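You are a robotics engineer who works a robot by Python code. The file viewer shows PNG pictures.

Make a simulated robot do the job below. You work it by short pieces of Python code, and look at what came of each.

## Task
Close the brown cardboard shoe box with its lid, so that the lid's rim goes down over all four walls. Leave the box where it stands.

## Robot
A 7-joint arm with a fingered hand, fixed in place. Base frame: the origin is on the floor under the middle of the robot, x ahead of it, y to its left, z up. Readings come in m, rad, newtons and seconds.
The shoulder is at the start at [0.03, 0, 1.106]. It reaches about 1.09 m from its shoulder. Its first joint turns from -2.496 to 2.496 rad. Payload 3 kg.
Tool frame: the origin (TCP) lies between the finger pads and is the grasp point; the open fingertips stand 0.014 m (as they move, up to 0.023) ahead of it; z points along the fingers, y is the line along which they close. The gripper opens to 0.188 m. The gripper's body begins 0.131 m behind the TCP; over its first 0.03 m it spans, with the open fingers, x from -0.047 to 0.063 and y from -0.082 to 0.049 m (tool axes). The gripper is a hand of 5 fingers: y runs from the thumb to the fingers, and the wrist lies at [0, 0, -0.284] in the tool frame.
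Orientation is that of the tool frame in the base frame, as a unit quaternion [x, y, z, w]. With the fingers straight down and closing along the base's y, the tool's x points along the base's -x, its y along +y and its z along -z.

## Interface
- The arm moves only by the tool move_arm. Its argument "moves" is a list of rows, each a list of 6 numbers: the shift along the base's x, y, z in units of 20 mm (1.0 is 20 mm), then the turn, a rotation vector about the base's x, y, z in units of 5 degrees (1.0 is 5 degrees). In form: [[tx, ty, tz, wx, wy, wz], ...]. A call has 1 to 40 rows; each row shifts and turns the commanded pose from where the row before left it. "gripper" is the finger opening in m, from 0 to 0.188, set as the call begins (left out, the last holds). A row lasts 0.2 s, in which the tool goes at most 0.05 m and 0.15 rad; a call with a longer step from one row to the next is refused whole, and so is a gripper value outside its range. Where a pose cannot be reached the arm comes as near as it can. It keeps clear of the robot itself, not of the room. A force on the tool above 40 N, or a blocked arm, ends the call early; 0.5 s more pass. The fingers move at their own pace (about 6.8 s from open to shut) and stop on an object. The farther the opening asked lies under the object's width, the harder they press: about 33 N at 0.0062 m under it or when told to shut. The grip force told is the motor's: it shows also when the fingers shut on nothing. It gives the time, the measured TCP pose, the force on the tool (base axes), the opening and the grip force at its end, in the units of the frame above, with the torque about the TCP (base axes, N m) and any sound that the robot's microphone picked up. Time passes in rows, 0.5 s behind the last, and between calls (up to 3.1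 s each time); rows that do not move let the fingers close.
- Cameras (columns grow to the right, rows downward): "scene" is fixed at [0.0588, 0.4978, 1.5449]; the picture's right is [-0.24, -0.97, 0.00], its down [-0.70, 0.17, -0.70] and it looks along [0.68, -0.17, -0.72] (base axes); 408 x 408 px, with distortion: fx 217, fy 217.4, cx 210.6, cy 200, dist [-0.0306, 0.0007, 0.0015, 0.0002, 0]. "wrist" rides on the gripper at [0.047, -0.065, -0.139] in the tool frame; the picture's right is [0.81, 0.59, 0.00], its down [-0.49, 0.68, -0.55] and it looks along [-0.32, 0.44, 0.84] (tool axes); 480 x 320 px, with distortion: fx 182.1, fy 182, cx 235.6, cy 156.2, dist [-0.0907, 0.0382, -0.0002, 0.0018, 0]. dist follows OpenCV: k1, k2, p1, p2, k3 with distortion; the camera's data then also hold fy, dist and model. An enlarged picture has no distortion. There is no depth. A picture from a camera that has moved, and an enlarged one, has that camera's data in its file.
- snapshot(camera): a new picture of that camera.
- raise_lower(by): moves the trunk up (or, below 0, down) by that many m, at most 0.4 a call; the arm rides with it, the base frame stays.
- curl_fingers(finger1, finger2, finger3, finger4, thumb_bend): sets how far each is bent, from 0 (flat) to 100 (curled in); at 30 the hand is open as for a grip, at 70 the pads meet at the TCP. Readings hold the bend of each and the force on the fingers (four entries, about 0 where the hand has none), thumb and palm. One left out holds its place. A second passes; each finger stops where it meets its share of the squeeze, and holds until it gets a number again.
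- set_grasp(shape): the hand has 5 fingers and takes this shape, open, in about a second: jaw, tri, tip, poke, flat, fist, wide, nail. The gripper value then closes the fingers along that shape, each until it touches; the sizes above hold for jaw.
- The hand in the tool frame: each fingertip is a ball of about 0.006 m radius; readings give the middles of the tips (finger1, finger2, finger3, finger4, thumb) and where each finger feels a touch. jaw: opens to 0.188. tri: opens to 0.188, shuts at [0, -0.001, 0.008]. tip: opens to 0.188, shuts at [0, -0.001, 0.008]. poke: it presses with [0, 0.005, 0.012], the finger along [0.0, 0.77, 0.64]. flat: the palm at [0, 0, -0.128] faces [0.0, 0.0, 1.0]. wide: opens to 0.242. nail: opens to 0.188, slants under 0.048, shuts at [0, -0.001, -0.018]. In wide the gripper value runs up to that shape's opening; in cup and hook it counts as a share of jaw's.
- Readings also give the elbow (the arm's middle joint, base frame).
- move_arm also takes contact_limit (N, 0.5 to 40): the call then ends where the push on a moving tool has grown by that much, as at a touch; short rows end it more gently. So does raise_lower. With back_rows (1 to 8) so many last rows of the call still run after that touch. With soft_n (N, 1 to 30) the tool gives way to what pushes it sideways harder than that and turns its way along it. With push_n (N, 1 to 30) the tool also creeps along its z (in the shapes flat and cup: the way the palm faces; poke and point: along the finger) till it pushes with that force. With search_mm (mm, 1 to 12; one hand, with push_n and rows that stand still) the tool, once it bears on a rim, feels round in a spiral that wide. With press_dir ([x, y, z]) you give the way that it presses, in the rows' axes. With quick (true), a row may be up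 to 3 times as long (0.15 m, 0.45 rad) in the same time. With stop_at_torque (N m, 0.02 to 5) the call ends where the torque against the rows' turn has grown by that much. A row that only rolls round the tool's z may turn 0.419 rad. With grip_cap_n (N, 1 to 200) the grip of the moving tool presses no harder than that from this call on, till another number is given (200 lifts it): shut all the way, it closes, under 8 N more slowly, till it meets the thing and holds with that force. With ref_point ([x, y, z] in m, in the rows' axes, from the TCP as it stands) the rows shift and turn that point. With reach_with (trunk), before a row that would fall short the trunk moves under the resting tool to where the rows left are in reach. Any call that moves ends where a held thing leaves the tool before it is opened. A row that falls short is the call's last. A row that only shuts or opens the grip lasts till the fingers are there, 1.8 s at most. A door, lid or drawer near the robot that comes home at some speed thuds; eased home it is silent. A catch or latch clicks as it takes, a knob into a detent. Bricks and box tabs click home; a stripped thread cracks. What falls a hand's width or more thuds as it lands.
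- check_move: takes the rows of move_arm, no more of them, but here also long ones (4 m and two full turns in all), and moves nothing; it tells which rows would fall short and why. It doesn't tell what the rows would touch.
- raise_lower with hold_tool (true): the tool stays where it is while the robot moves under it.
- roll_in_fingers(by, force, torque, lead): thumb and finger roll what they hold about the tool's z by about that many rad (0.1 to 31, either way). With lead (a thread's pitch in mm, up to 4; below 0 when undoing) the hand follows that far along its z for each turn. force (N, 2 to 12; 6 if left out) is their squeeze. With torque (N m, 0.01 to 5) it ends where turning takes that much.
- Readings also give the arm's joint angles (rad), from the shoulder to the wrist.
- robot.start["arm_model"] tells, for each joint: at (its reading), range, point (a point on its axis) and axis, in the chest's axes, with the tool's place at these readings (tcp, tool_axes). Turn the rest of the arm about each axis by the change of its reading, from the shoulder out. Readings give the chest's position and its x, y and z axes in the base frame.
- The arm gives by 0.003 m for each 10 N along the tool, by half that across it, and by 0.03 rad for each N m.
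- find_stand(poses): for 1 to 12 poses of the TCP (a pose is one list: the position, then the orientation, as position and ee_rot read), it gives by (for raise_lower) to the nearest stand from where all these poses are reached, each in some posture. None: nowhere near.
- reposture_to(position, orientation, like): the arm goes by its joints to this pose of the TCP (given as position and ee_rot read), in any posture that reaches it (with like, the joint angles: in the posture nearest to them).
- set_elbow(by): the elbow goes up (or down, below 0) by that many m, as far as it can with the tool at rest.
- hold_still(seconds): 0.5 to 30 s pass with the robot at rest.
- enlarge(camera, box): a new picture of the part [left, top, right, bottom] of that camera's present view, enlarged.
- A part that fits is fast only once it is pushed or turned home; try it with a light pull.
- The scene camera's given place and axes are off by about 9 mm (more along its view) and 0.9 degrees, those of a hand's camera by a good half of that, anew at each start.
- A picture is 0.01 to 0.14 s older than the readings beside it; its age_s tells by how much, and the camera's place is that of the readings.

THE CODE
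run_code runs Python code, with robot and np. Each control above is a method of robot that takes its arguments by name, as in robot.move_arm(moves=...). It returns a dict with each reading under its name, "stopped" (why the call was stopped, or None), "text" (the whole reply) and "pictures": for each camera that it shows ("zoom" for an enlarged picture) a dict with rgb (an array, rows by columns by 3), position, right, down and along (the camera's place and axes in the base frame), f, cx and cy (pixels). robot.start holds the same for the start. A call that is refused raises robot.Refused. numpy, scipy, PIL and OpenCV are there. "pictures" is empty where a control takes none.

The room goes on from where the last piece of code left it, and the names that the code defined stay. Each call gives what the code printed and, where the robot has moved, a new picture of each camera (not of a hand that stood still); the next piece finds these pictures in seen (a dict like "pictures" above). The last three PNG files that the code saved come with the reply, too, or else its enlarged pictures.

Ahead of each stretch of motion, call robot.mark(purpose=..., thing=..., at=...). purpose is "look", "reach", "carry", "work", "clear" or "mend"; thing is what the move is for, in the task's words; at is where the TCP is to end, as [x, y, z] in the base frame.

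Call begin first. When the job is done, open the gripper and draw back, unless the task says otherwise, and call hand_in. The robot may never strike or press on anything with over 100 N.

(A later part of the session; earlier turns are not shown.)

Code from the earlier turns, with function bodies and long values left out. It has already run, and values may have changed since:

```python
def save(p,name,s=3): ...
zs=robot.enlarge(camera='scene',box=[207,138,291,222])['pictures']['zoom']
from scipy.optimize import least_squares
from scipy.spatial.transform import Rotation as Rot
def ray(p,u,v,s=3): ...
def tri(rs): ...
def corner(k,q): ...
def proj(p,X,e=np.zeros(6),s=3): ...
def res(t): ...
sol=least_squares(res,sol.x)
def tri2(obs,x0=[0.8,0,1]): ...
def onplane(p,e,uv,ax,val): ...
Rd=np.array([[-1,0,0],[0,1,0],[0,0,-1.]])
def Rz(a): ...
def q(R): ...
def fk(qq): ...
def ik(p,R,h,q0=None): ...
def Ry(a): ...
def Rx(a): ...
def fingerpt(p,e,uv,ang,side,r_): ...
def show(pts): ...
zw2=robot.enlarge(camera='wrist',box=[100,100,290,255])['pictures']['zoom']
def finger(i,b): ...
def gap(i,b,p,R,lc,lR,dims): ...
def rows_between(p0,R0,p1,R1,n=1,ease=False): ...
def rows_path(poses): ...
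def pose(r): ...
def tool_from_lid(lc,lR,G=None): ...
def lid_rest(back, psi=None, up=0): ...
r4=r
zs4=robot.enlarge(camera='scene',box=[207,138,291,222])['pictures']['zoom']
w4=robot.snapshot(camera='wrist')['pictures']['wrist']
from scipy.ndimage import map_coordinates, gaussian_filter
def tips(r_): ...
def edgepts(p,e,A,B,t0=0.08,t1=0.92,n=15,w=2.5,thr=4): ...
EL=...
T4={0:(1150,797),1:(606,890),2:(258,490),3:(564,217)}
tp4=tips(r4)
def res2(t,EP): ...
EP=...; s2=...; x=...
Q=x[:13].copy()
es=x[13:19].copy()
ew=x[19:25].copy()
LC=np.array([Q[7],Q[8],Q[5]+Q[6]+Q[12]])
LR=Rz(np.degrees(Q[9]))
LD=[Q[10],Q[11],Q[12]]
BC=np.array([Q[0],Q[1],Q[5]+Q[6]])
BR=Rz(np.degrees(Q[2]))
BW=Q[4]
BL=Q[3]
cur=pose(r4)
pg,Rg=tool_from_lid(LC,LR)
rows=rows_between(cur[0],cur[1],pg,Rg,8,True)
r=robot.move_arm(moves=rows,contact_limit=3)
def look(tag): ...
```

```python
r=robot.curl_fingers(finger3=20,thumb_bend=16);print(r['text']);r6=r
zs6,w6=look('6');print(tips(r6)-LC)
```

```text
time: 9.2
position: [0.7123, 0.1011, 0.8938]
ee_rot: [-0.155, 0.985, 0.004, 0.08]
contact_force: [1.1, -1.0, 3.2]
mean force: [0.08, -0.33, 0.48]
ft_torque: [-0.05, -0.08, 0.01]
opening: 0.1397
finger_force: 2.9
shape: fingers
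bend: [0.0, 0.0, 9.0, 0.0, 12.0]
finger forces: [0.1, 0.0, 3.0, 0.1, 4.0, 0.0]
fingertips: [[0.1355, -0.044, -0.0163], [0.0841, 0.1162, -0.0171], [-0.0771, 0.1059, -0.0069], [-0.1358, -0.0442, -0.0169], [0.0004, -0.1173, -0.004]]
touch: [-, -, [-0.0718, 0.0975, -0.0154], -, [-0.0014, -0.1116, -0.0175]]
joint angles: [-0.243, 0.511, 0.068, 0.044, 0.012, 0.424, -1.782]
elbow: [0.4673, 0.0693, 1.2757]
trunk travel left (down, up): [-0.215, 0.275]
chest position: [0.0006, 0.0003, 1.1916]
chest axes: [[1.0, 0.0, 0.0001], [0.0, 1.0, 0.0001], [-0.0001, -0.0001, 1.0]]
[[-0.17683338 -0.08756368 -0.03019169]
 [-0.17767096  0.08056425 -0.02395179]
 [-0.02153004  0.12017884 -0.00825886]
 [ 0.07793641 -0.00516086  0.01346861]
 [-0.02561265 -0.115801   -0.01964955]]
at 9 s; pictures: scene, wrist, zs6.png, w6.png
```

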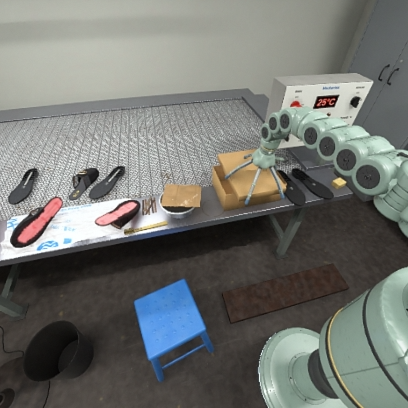

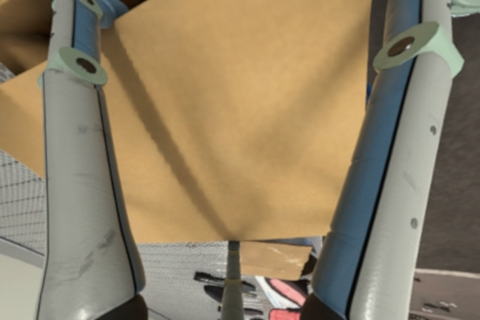

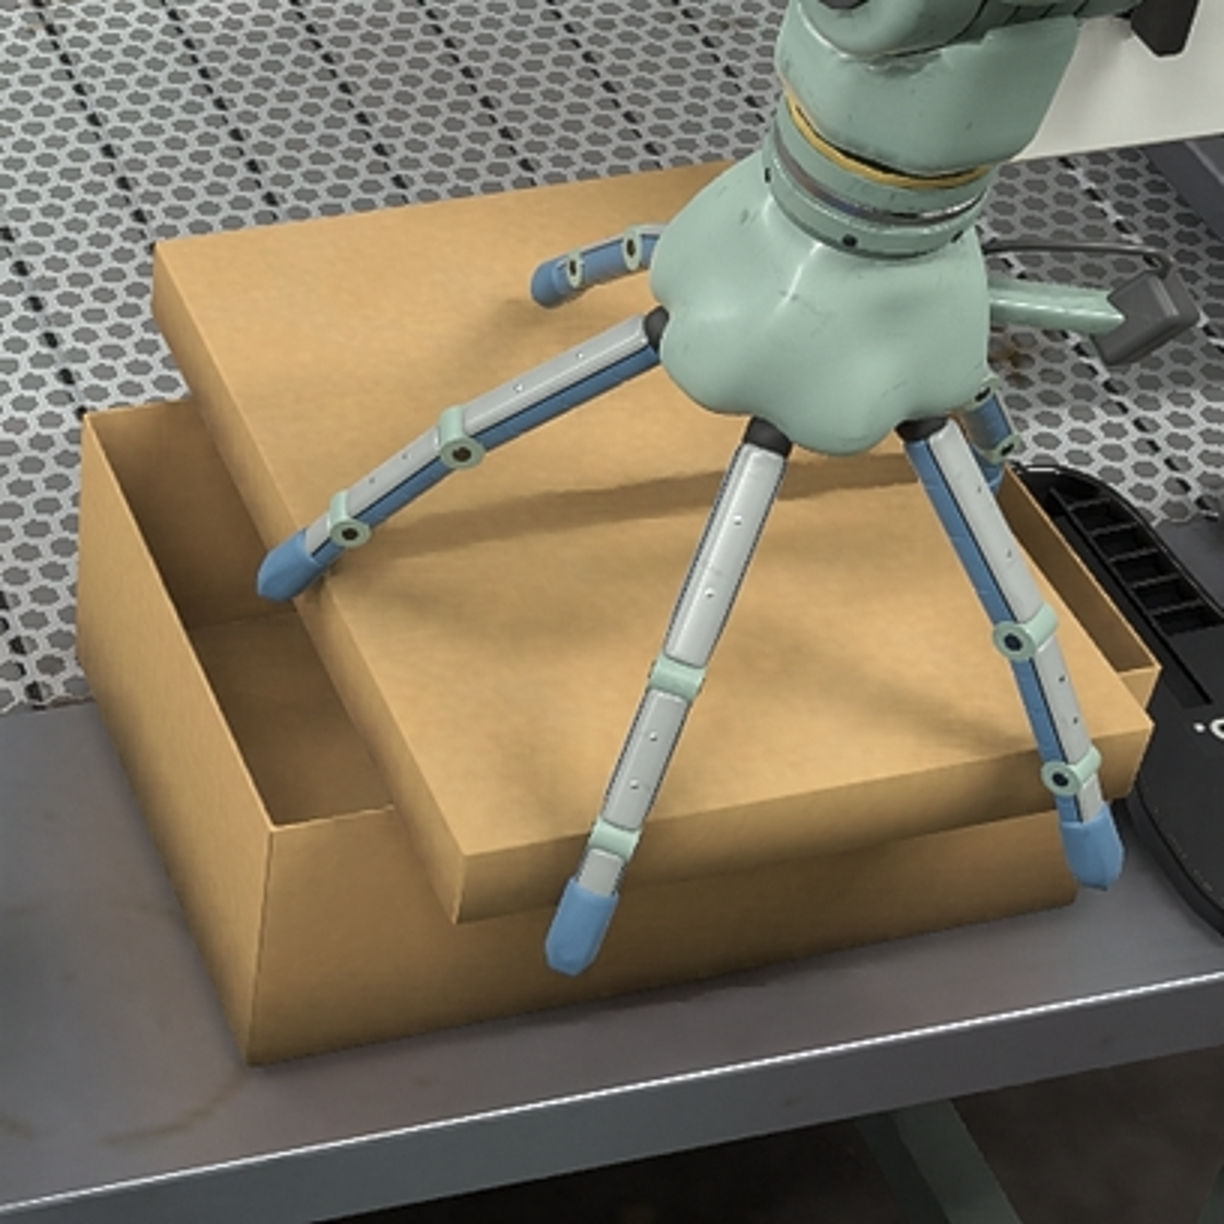

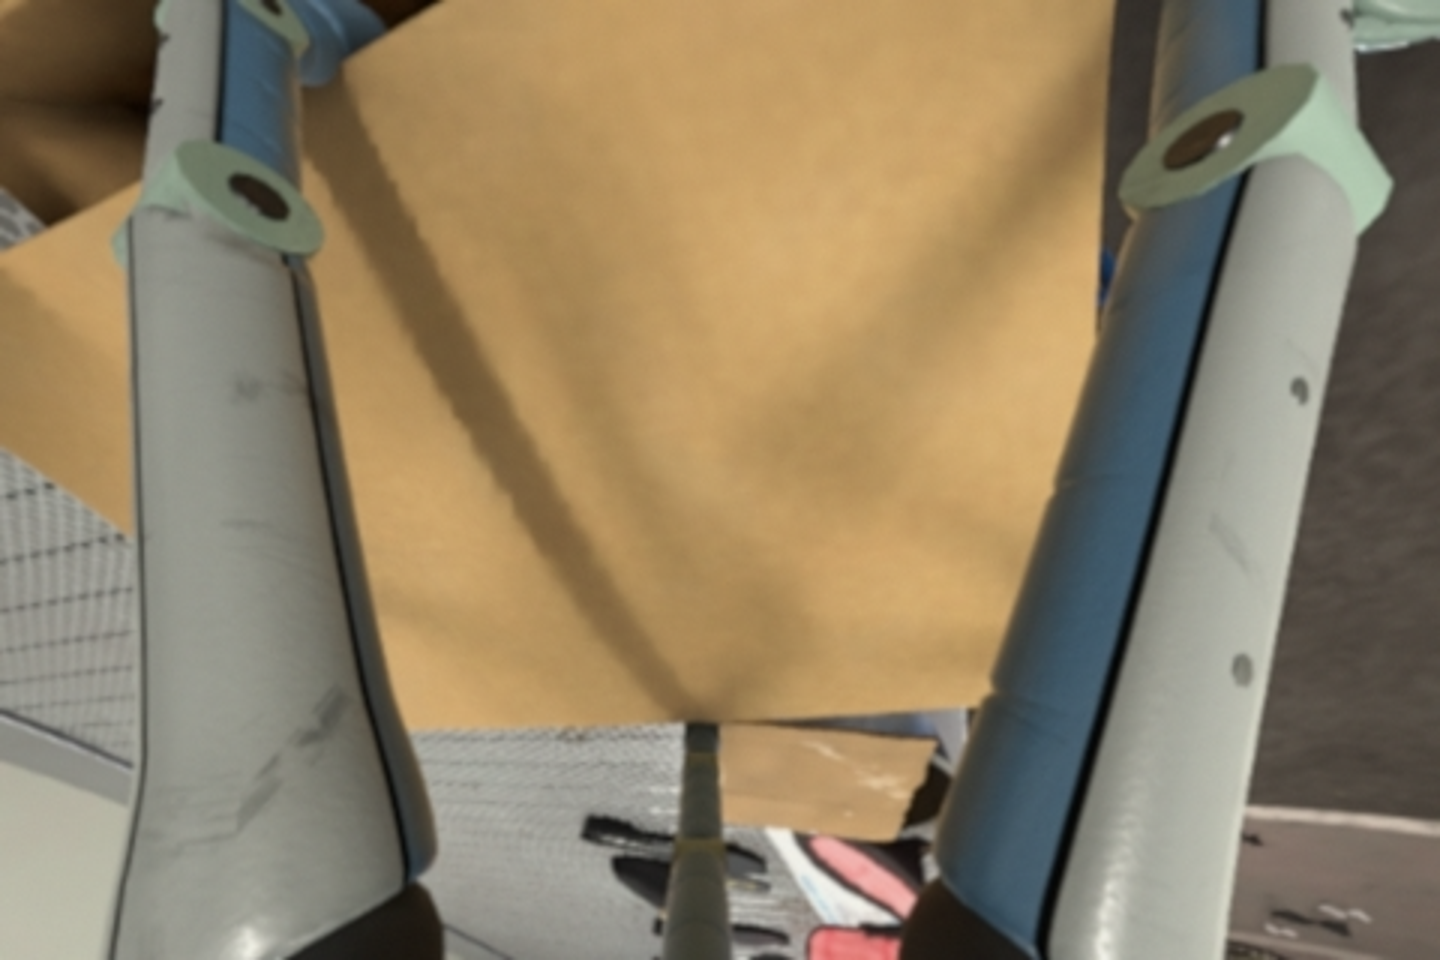

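```python
p6,R6=pose(r6)
for t in r6['touch']:
    if t is not None and not isinstance(t,str): print((p6+R6@np.array(t)-LC)@LR)
for i in (0,1):
    print(i,[round(gap(i,b,p6,R6,LC,LR,LD),4) for b in range(6)])
r=robot.curl_fingers(finger1=2,finger2=3);print(r['text']);r7=r
```

```text
[-0.0238116   0.1106144  -0.00056712]
[-0.02922536 -0.10989204 -0.00613333]
0 [np.float64(0.0033), np.float64(0.0024), np.float64(0.0015), np.float64(0.0006), np.float64(-0.0003), np.float64(-0.0012)]
1 [np.float64(0.0035), np.float64(0.0026), np.float64(0.0016), np.float64(0.0006), np.float64(-0.0003), np.float64(-0.0013)]
time: 10.1
position: [0.7124, 0.1015, 0.8938]
ee_rot: [-0.156, 0.984, 0.003, 0.082]
contact_force: [-0.7, -1.4, 3.4]
mean force: [-0.02, -1.05, 2.84]
ft_torque: [-0.08, -0.09, 0.0]
opening: 0.138
finger_force: 4.0
shape: fingers
bend: [2.0, 3.0, 9.0, 0.0, 10.0]
finger forces: [0.0, 0.1, 3.7, 0.0, 4.5, 0.1]
fingertips: [[0.1336, -0.0437, -0.0148], [0.0824, 0.1126, -0.0148], [-0.0772, 0.1058, -0.008], [-0.1358, -0.0442, -0.0169], [0.0002, -0.1172, -0.0038]]
touch: [-, -, [-0.0718, 0.0979, -0.0157], -, [-0.0006, -0.1108, -0.0191]]
joint angles: [-0.243, 0.511, 0.068, 0.044, 0.009, 0.424, -1.778]
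elbow: [0.469, 0.0691, 1.2751]
trunk travel left (down, up): [-0.215, 0.275]
chest position: [0.0005, 0.0003, 1.1916]
chest axes: [[1.0, 0.0, 0.0002], [0.0, 1.0, 0.0001], [-0.0002, -0.0001, 1.0]]
at 10 s; pictures: scene, wrist
```

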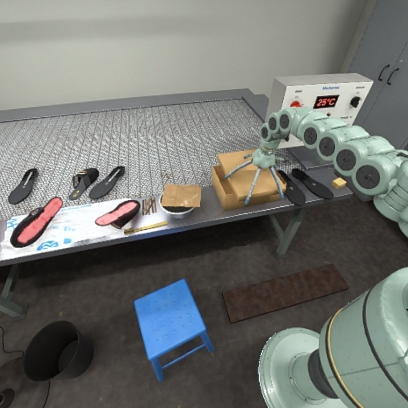

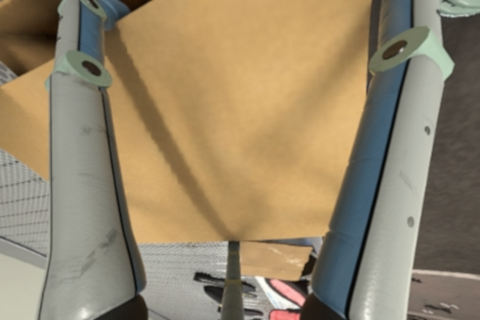

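```python
lc,lR,psi=lid_rest(0.062)
pe,Re=tool_from_lid(lc,lR)
robot.mark(purpose='carry',thing='lid of the shoe box',at=[float(v) for v in pe.round(3)])
p7,R7=pose(r7)
rows=rows_between(p7,R7,p7+[-0.002,0,0.030],R7,6,True)
r=robot.move_arm(moves=rows);print(r['text']);r8=r
zs8,w8=look('8')
```

```text
time: 11.6
position: [0.7112, 0.1018, 0.9219]
ee_rot: [-0.155, 0.985, 0.006, 0.079]
contact_force: [-0.3, 0.8, -1.6]
ft_torque: [-0.02, 0.02, 0.02]
opening: 0.1375
finger_force: 4.0
shape: fingers
bend: [2.0, 3.0, 9.0, 0.0, 10.0]
finger forces: [0.1, 0.0, 3.7, 0.1, 4.5, 0.0]
fingertips: [[0.1336, -0.0437, -0.0148], [0.0824, 0.1126, -0.0148], [-0.0772, 0.1058, -0.008], [-0.1358, -0.0442, -0.0169], [0.0008, -0.1161, -0.0019]]
touch: [-, -, [-0.0718, 0.0994, -0.0148], -, [-0.0012, -0.1098, -0.0166]]
joint angles: [-0.237, 0.49, 0.065, 0.052, 0.003, 0.435, -1.777]
elbow: [0.4654, 0.0684, 1.295]
joints allow a turn about the tool's z of: [4.887, -1.396]
trunk travel left (down, up): [-0.215, 0.275]
chest position: [0.0007, 0.0004, 1.1916]
chest axes: [[1.0, 0.0, 0.0], [0.0, 1.0, 0.0], [0.0, 0.0, 1.0]]
at 12 s; pictures: scene, wrist, zs8.png, w8.png
```

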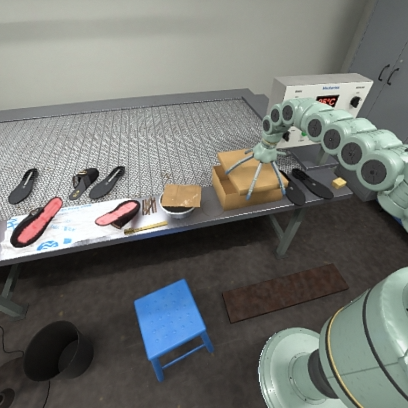

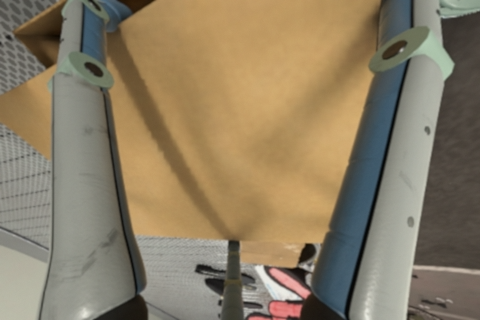

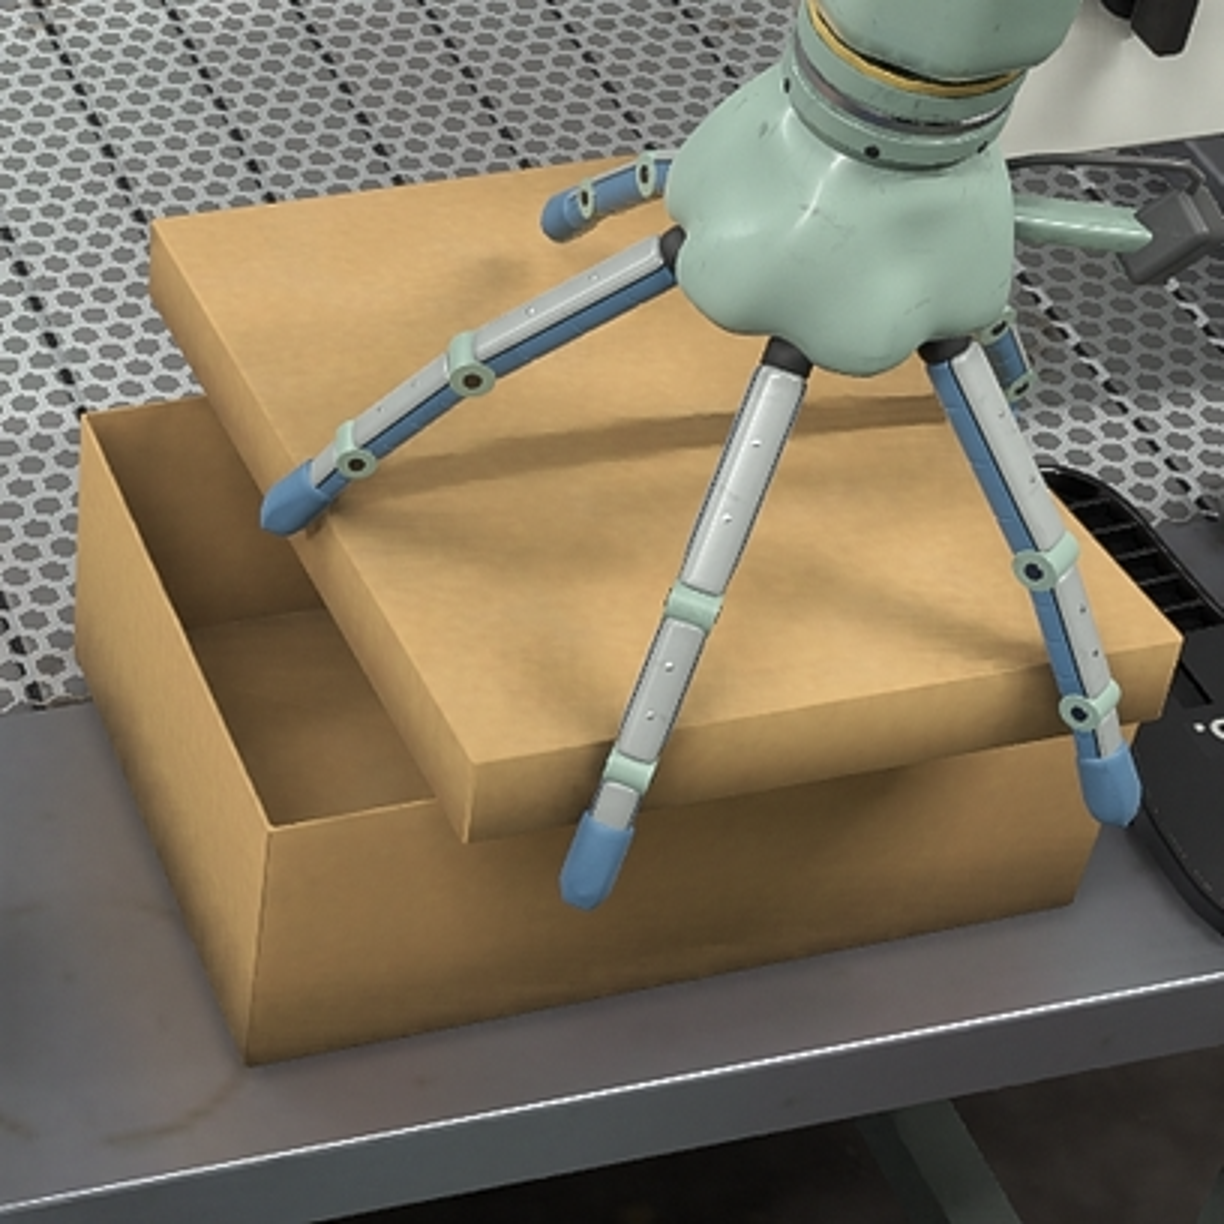

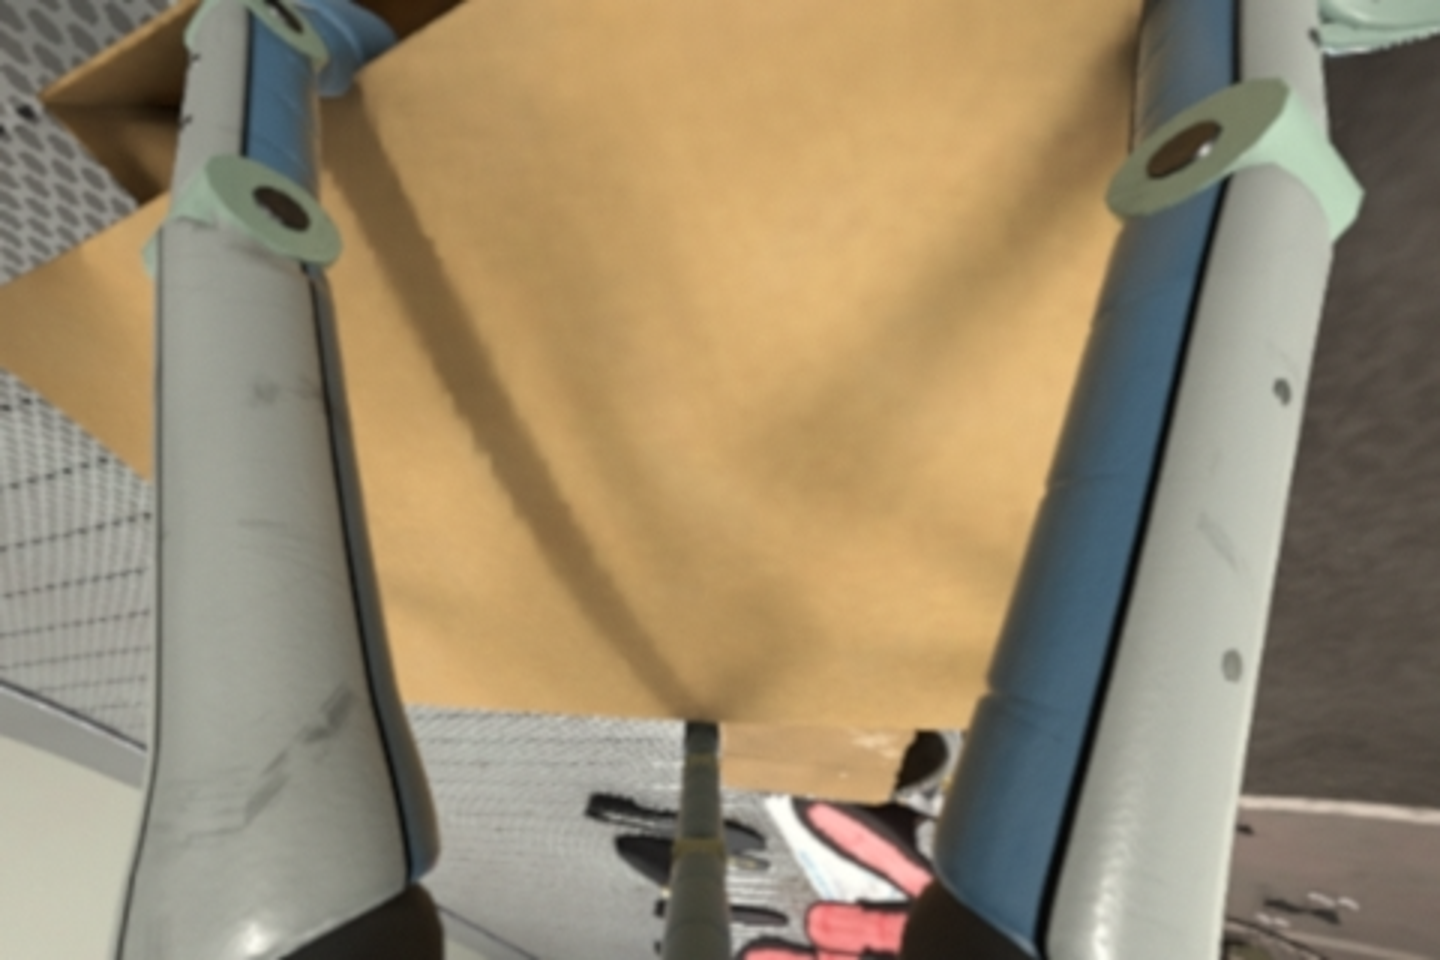

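```python
def lcorner(k,c,R):
    sx=1 if k[2]=='F' else -1; sy=1 if k[3]=='L' else -1
    return c+R@np.array([sx*LD[0]/2,sy*LD[1]/2,0 if k[1]=='t' else -LD[2]])
def fitlid(c0,R0,pts,lines):
    def f(t):
        c=c0+t[:3];R=Rot.from_rotvec(t[3:]).as_matrix()@R0;r=[]
        for p,e,k,uv in pts: r+=list((proj(p,lcorner(k,c,R),e)-uv)/2)
        for p,e,a,b,uv in lines:
            A=lcorner(a,c,R);B=lcorner(b,c,R)
            U=np.array([proj(p,A+(B-A)*s,e) for s in np.linspace(0,1,21)])
            m=(U[1:]+U[:-1])/2;i=np.argmin(np.linalg.norm(m-uv,axis=1));v=U[i+1]-U[i];v/=np.linalg.norm(v)
            d=np.array(uv)-U[i];r.append((v[0]*d[1]-v[1]*d[0])/2)
        return np.array(r)
    s=least_squares(f,np.zeros(6),x_scale=0.01)
    c=c0+s.x[:3];R=Rot.from_rotvec(s.x[3:]).as_matrix()@R0
    print('lid',c.round(4),'zyx',Rot.from_matrix(R).as_euler('ZYX',degrees=True).round(2),'res',s.fun.round(1))
    return c,R
c8,L8=fitlid(LC+[0,0,0.025],LR,[(zs8,es,'LtFL',(154,222)),(zs8,es,'LtNL',(474,763)),(zs8,es,'LtNR',(1183,637)),(zs8,es,'LbNL',(467,842)),(zs8,es,'LbNR',(1160,717)),(zs8,es,'LbFL',(150,293))],
 [(w8,ew,'LtNR','LtFR',(467,0)),(w8,ew,'LtNR','LtFR',(0,289)),(w8,ew,'LtFL','LtFR',(0,367)),(w8,ew,'LtFL','LtFR',(148,483)),(w8,ew,'LtFL','LtNL',(410,707)),(w8,ew,'LtFL','LtNL',(960,730))])
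for k in ('LbFL','LbFR','LbNL','LbNR'):print(k,(lcorner(k,c8,L8)-BC).round(4))
p8,R8=pose(r8)
print([gap(i,b,p8,R8,c8,L8,LD) for i,b in((0,2),(1,3))])
z=robot.enlarge(camera='scene',box=[235,170,295,210])['pictures']['zoom'];save(z,'z.png')
```

```text
lid [0.7708 0.1075 0.9432] zyx [0.88 5.04 0.52] res [-2.4 -1.3  0.6 -0.6  1.6  0.2 -0.7  0.3  1.1 -0.  -1.5  0.2  1.  -1.5
 -0.4  0.1  1.5  0.5]
LbFL [0.1488 0.1145 0.0113]
LbFR [ 0.152  -0.1048  0.0093]
LbNL [-0.16    0.1098  0.0386]
LbNR [-0.1569 -0.1095  0.0366]
[np.float64(-0.002044439398198667), np.float64(-0.0032155016093607554)]
at 12 s; pictures: z.png
```

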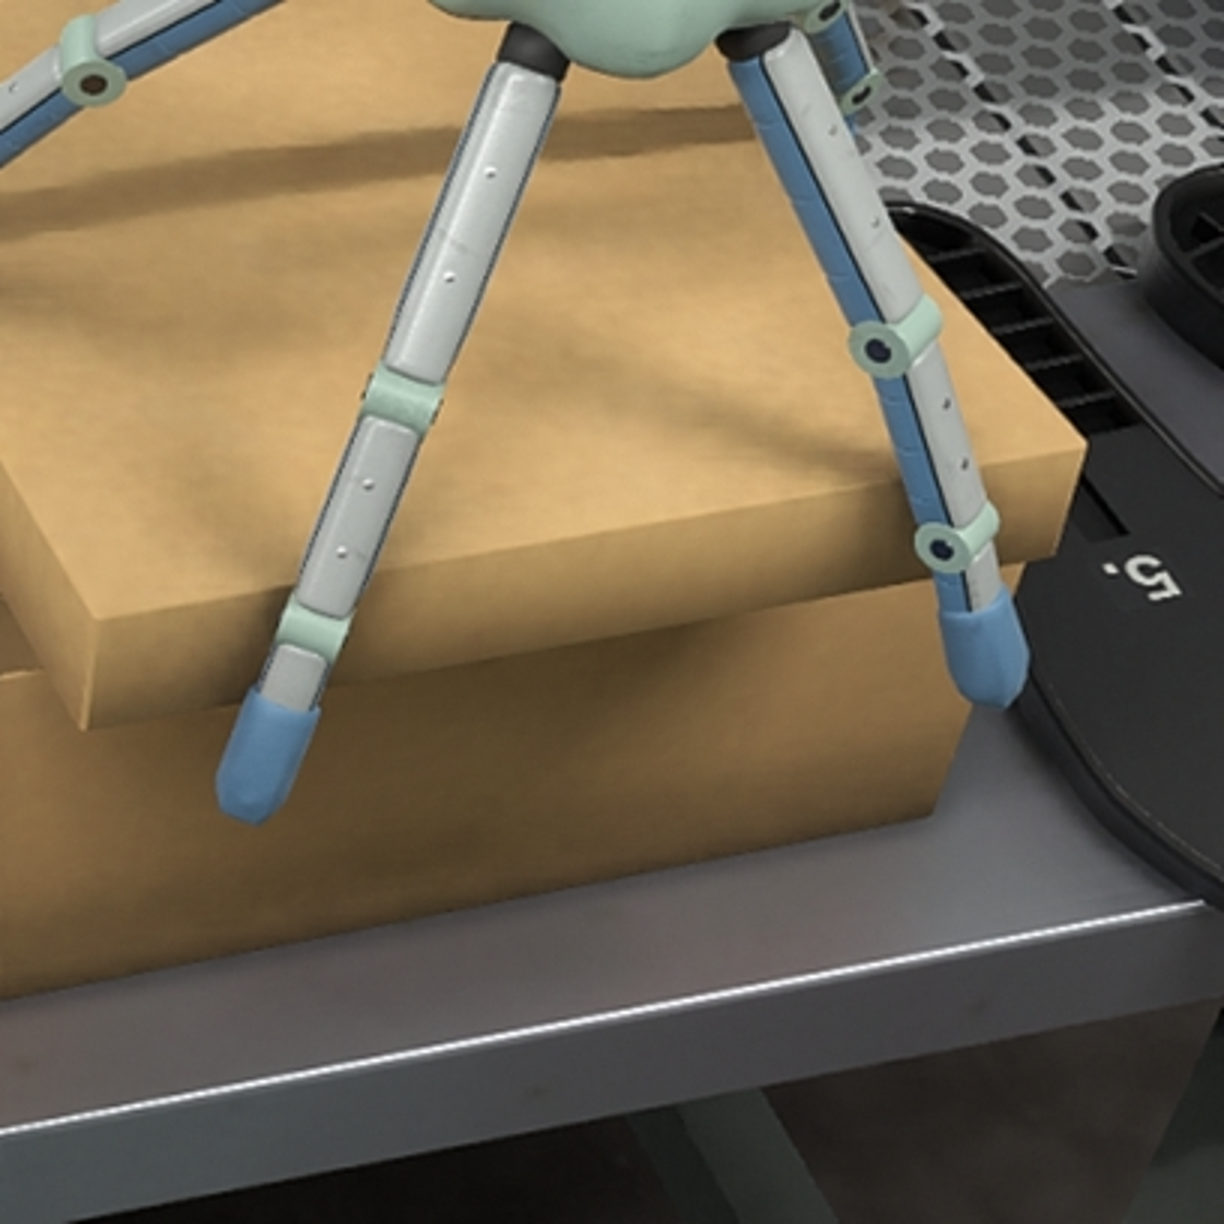

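```python
from scipy.spatial.transform import Slerp
G=(L8.T@(p8-c8),L8.T@R8)
def lidclear(c,R):
    # lowest rim-bottom height over the box's top, among rim points above the box outline (+1 cm)
    ks=['LbFL','LbFR','LbNR','LbNL','LbFL'];P_=np.concatenate([np.linspace(lcorner(a,c,R),lcorner(b,c,R),80) for a,b in zip(ks[:-1],ks[1:])])
    l=(P_-BC)@BR;m=(np.abs(l[:,0])<BW/2+0.01)&(np.abs(l[:,1])<BL/2+0.012)
    top=max([lcorner(k,c,R)[2] for k in('LtFL','LtFR','LtNR','LtNL')])
    return l[m,2].min().round(4),top.round(3)
def carry(back,up,n=16):
    lc,lR,psi=lid_rest(back,up=up)
    out=[]
    y0=Rot.from_matrix(L8).as_euler('ZYX',degrees=True)[0];y1=np.degrees(Q[2])-90
    T0=L8@Rz(-y0);T1=lR@Rz(-y1)
    sl=Slerp([0,1],Rot.from_matrix([T0,T1]))
    for u in np.linspace(0,1,n+1):
        s=u*u*(3-2*u)
        R=sl(s).as_matrix()@Rz(y0+(y1-y0)*s);c=c8+(lc-c8)*s+[0,0,0.004*np.sin(np.pi*s)]
        out.append((c,R))
    return out
for back in (0.08,0.075,0.07,0.065):
    path=carry(back,0.038)
    ps=[tool_from_lid(c,R,G) for c,R in path]
    pe,Re=tool_from_lid(*lid_rest(back)[:2],G)
    print(back,lid_rest(back)[2].round(1),pe.round(3),robot.check_move(moves=rows_path(ps+[(pe,Re)]))['text'])
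path=carry(0.075,0.038)
for c,R in path:
    p,Rt=tool_from_lid(c,R,G);w=p-0.284*Rt[:,2]
    print(lidclear(c,R),p.round(3),round(np.hypot(w[0]-0.03,w[1]),3),(p+np.array(r8['fingertips'])@Rt.T)[:,2].round(3))
```

```text
0.08 11.6 [0.691 0.162 0.87 ] every row is in reach
fingertips at the last pose, as now bent (base frame): [[0.612, 0.277, 0.839], [0.772, 0.277, 0.877], [0.807, 0.126, 0.916], [0.679, 0.028, 0.921], [0.58, 0.128, 0.856]]
0.075 11.2 [0.696 0.162 0.871] every row is in reach
fingertips at the last pose, as now bent (base frame): [[0.616, 0.277, 0.841], [0.776, 0.277, 0.877], [0.812, 0.127, 0.916], [0.684, 0.029, 0.922], [0.585, 0.128, 0.858]]
0.07 10.8 [0.7   0.162 0.872] every row is in reach
fingertips at the last pose, as now bent (base frame): [[0.621, 0.277, 0.842], [0.781, 0.277, 0.878], [0.817, 0.127, 0.917], [0.689, 0.029, 0.923], [0.589, 0.128, 0.86]]
0.065 10.5 [0.705 0.162 0.872] would fall short: row 17 (row 17: the arm can't take that pose from this posture; short by 0.019 m and 0.0 rad; the last pose is in reach with the trunk moved by -0.05 m; with reach_with the robot looks for a place from which the rows are in reach)
fingertips at the last pose, as now bent (base frame): [[0.625, 0.277, 0.843], [0.786, 0.277, 0.878], [0.823, 0.127, 0.916], [0.695, 0.029, 0.923], [0.594, 0.128, 0.861]]
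(np.float64(0.0128), np.float64(0.958)) [0.711 0.102 0.922] 0.644 [0.916 0.922 0.941 0.961 0.925]
(np.float64(0.013), np.float64(0.957)) [0.71  0.103 0.922] 0.643 [0.916 0.922 0.94  0.961 0.925]
(np.float64(0.014), np.float64(0.956)) [0.708 0.106 0.921] 0.638 [0.915 0.92  0.94  0.962 0.926]
(np.float64(0.0158), np.float64(0.953)) [0.705 0.11  0.921] 0.633 [0.913 0.917 0.939 0.963 0.926]
(np.float64(0.018), np.float64(0.951)) [0.701 0.115 0.92 ] 0.627 [0.91  0.914 0.939 0.965 0.926]
(np.float64(0.0213), np.float64(0.948)) [0.697 0.122 0.919] 0.622 [0.907 0.911 0.939 0.967 0.926]
(np.float64(0.024), np.float64(0.945)) [0.694 0.129 0.918] 0.619 [0.902 0.908 0.94  0.968 0.924]
(np.float64(0.022), np.float64(0.949)) [0.692 0.136 0.916] 0.618 [0.897 0.906 0.941 0.97  0.922]
(np.float64(0.0197), np.float64(0.953)) [0.69  0.142 0.915] 0.619 [0.892 0.904 0.942 0.97  0.919]
(np.float64(0.0174), np.float64(0.957)) [0.69  0.148 0.913] 0.623 [0.888 0.903 0.944 0.97  0.915]
(np.float64(0.0152), np.float64(0.959)) [0.69  0.153 0.912] 0.627 [0.884 0.904 0.947 0.969 0.91 ]
(np.float64(0.0132), np.float64(0.96)) [0.691 0.157 0.911] 0.632 [0.881 0.906 0.949 0.967 0.906]
(np.float64(0.0121), np.float64(0.96)) [0.692 0.159 0.91 ] 0.637 [0.879 0.908 0.95  0.964 0.902]
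(np.float64(0.0106), np.float64(0.96)) [0.694 0.161 0.909] 0.641 [0.878 0.91  0.952 0.962 0.899]
(np.float64(0.0093), np.float64(0.958)) [0.695 0.161 0.909] 0.643 [0.878 0.913 0.953 0.96  0.896]
(np.float64(0.009), np.float64(0.958)) [0.695 0.162 0.909] 0.645 [0.878 0.914 0.953 0.959 0.895]
(np.float64(0.0086), np.float64(0.957)) [0.696 0.162 0.909] 0.646 [0.878 0.915 0.954 0.958 0.894]
at 12 s; pictures: scene, wrist
```

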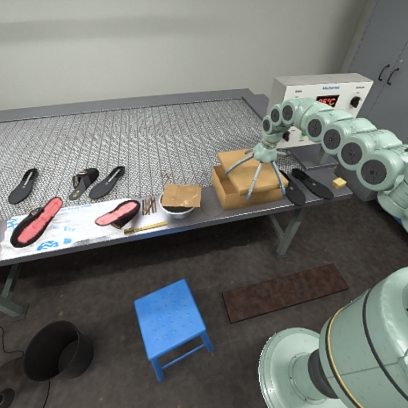

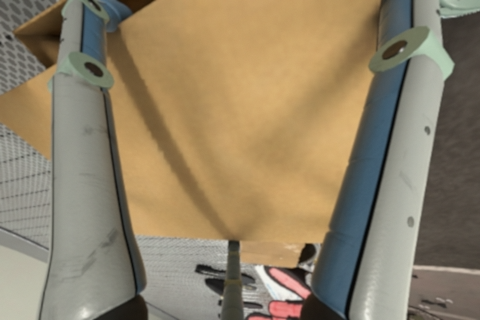

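```python
path=carry(0.070,0.041,20)
ps=[tool_from_lid(c,R,G) for c,R in path]
pe,Re=tool_from_lid(*lid_rest(0.07)[:2],G)
rows=rows_path(ps)
ck=robot.check_move(moves=rows)['text'];print(ck)
assert ck.startswith('every')
robot.mark(purpose='carry',thing='lid of the shoe box',at=[float(v) for v in pe.round(3)])
r=robot.move_arm(moves=rows);print(r['text']);r9=r
print(ps[-1][0])
zs9,w9=look('9')
```

```text
every row is in reach
fingertips at the last pose, as now bent (base frame): [[0.621, 0.277, 0.883], [0.781, 0.277, 0.919], [0.818, 0.127, 0.957], [0.69, 0.028, 0.964], [0.59, 0.128, 0.9]]
time: 14.8
position: [0.6945, 0.1606, 0.9137]
ee_rot: [0.455, 0.876, -0.044, 0.152]
contact_force: [0.2, 0.6, -0.6]
ft_torque: [-0.01, -0.04, 0.06]
opening: 0.1355
finger_force: 0.3
shape: fingers
bend: [2.0, 3.0, 14.0, 0.0, 12.0]
finger forces: [0.1, 0.2, 0.0, 0.1, 0.1, 0.2]
fingertips: [[0.1336, -0.0437, -0.0148], [0.0824, 0.1126, -0.0148], [-0.0727, 0.1012, -0.0032], [-0.1358, -0.0442, -0.0169], [0.0003, -0.1099, 0.0005]]
joint angles: [-0.688, 0.524, 0.206, 0.016, -0.281, 0.45, -0.298]
elbow: [0.4263, 0.1837, 1.2689]
joints allow a turn about the tool's z of: [3.316, -2.793]
trunk travel left (down, up): [-0.214, 0.276]
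chest position: [0.0006, 0.0005, 1.1913]
chest axes: [[1.0, 0.0, 0.0001], [0.0, 1.0, -0.0001], [-0.0001, 0.0001, 1.0]]
stopped in row 15: the held thing left the tool; the commanded pose is now the measured one
[0.70040309 0.16170983 0.91268862]
at 15 s; pictures: scene, wrist, zs9.png, w9.png
```

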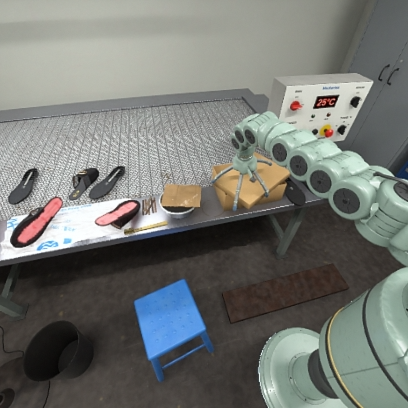

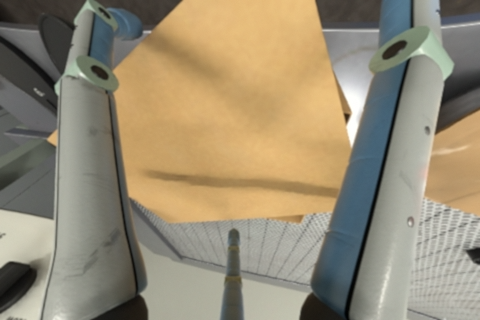

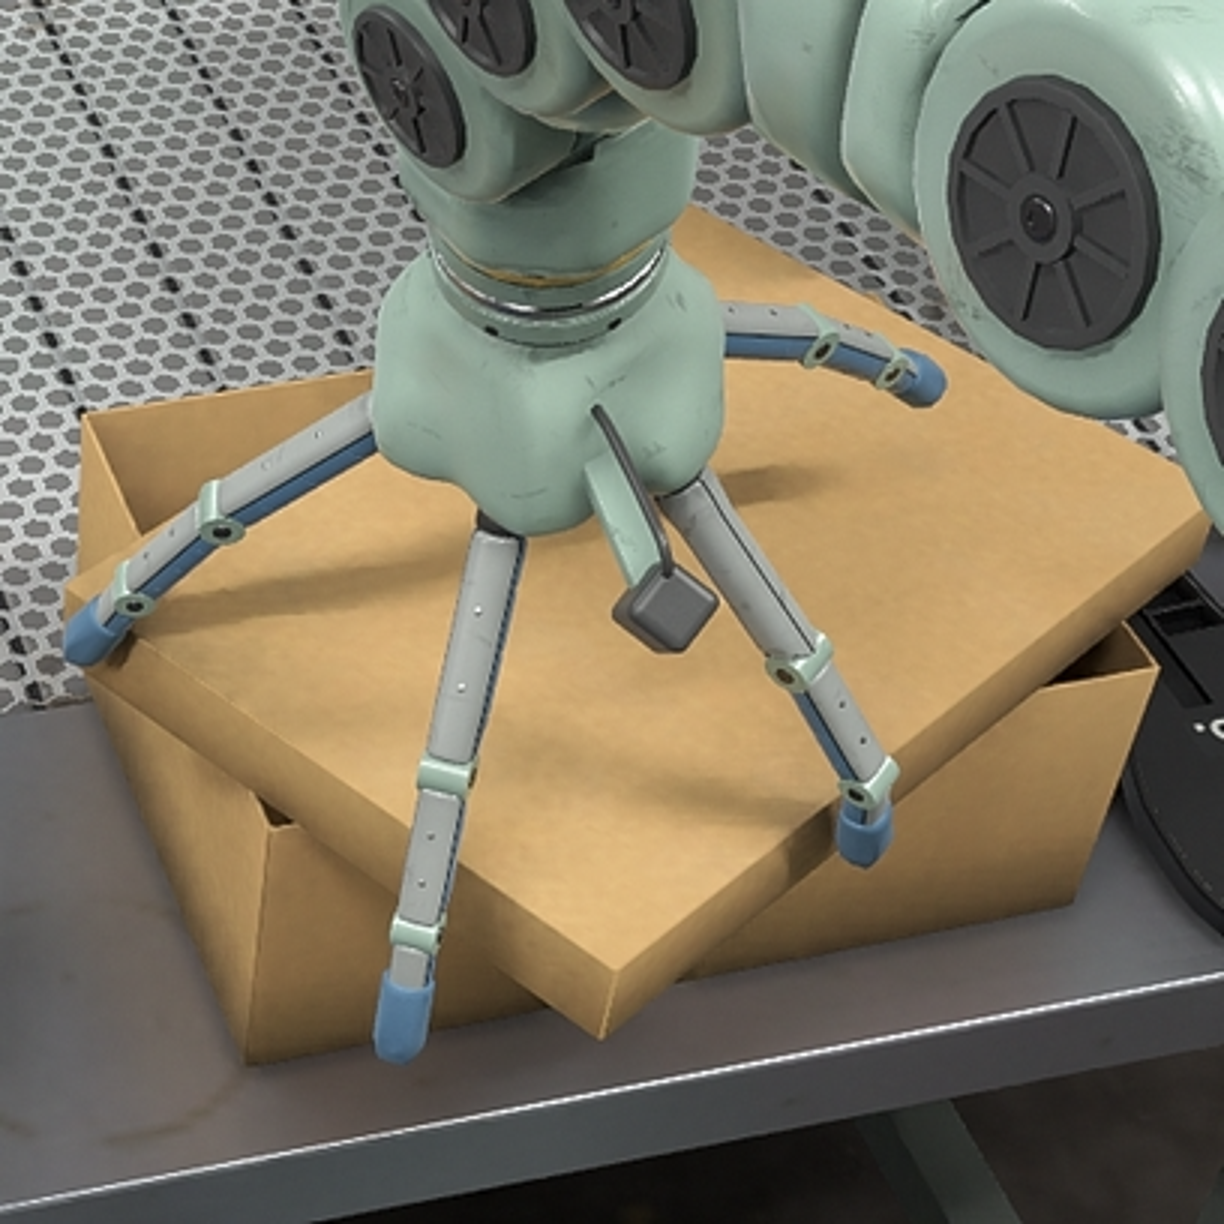

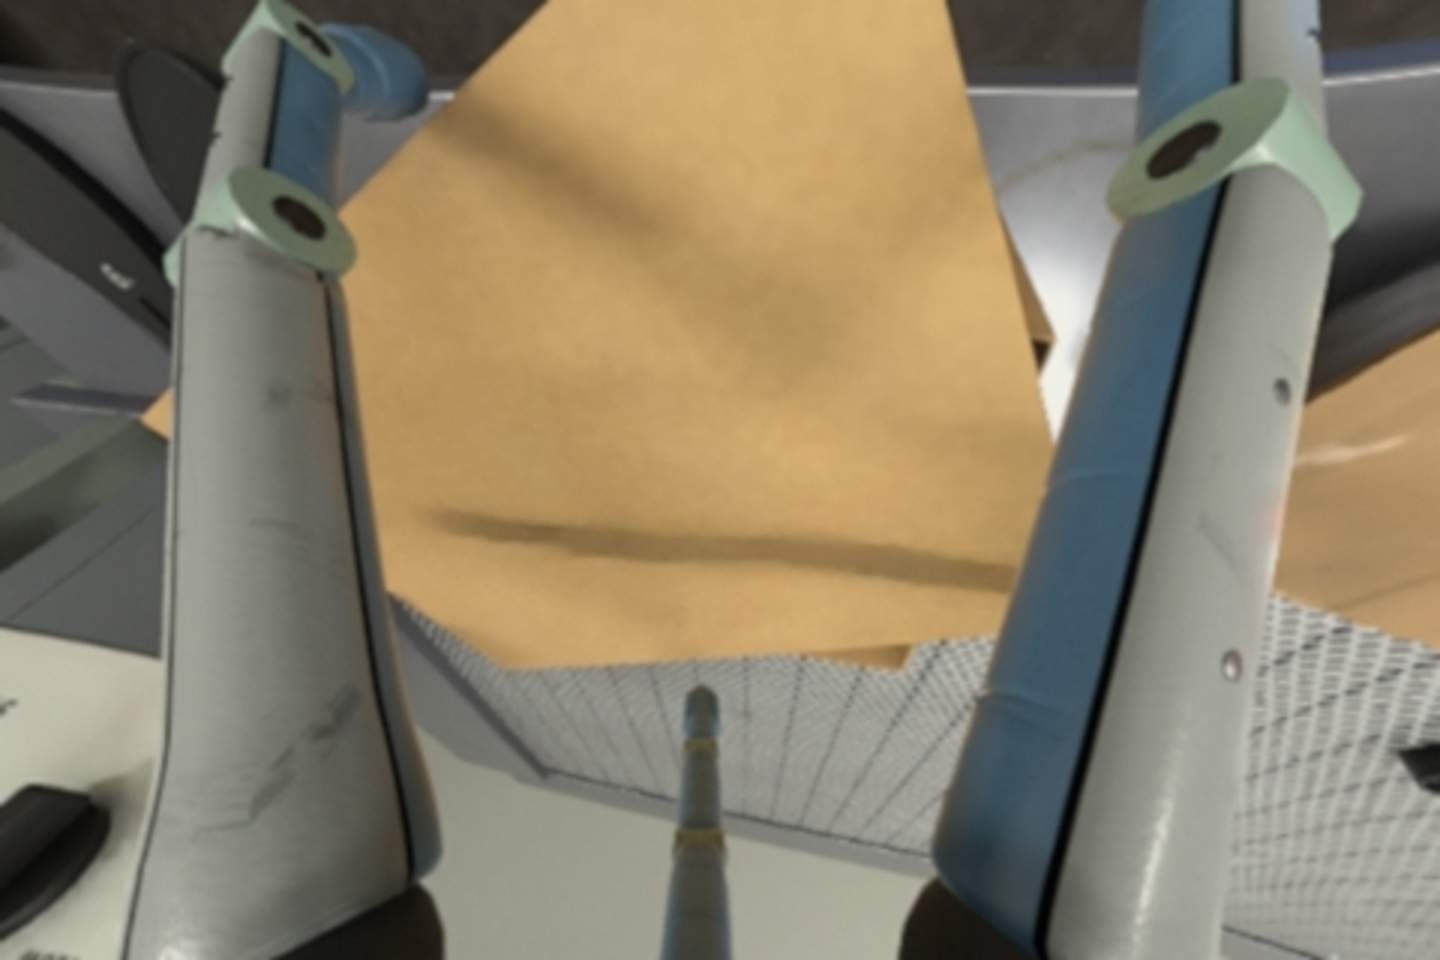

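```python
c9,L9=fitlid(np.array([0.72,0.1,0.919]),Rz(-55),[(zs9,es,'LtNL',(67,583)),(zs9,es,'LtNR',(615,968)),(zs9,es,'LbNR',(603,1039)),(w9,ew,'LtFL',(507,669)),(w9,ew,'LtFR',(140,418))],
 [(zs9,es,'LtNR','LtFR',(1200,512)),(zs9,es,'LtFL','LtFR',(695,205)),(zs9,es,'LtFL','LtFR',(1175,462)),(w9,ew,'LtNR','LtFR',(549,0)),(w9,ew,'LtNR','LtFR',(340,210)),(w9,ew,'LtNR','LtNL',(946,0)),(w9,ew,'LtNR','LtNL',(1055,440)),(w9,ew,'LtFL','LtNL',(995,635))])
print(proj(w9,corner('BtNL',Q),ew),proj(w9,corner('BtFL',Q),ew))
print(((tips(r9)-c9)@L9).round(4))
z=robot.enlarge(camera='scene',box=[190,120,320,250])['pictures']['zoom'];save(z,'z.png')
```

```text
lid [0.7353 0.1056 0.9191] zyx [-60.98   0.3   -0.23] res [-2.6  0.8 -0.4  0.5 -2.1  0.2 -0.7  0.6 -1.2  2.  -0.4 -1.7 -1.3 -1.2
 -0.5 -1.4 -1.1 -1.8]
[1050.8745295   343.14841942] [900.44731789 675.64106907]
[[-0.1937 -0.0657 -0.0362]
 [-0.1633  0.0938 -0.0102]
 [-0.0118  0.0976  0.0264]
 [ 0.0606 -0.0422  0.0497]
 [-0.0553 -0.1179 -0.0135]]
at 15 s; pictures: z.png
```

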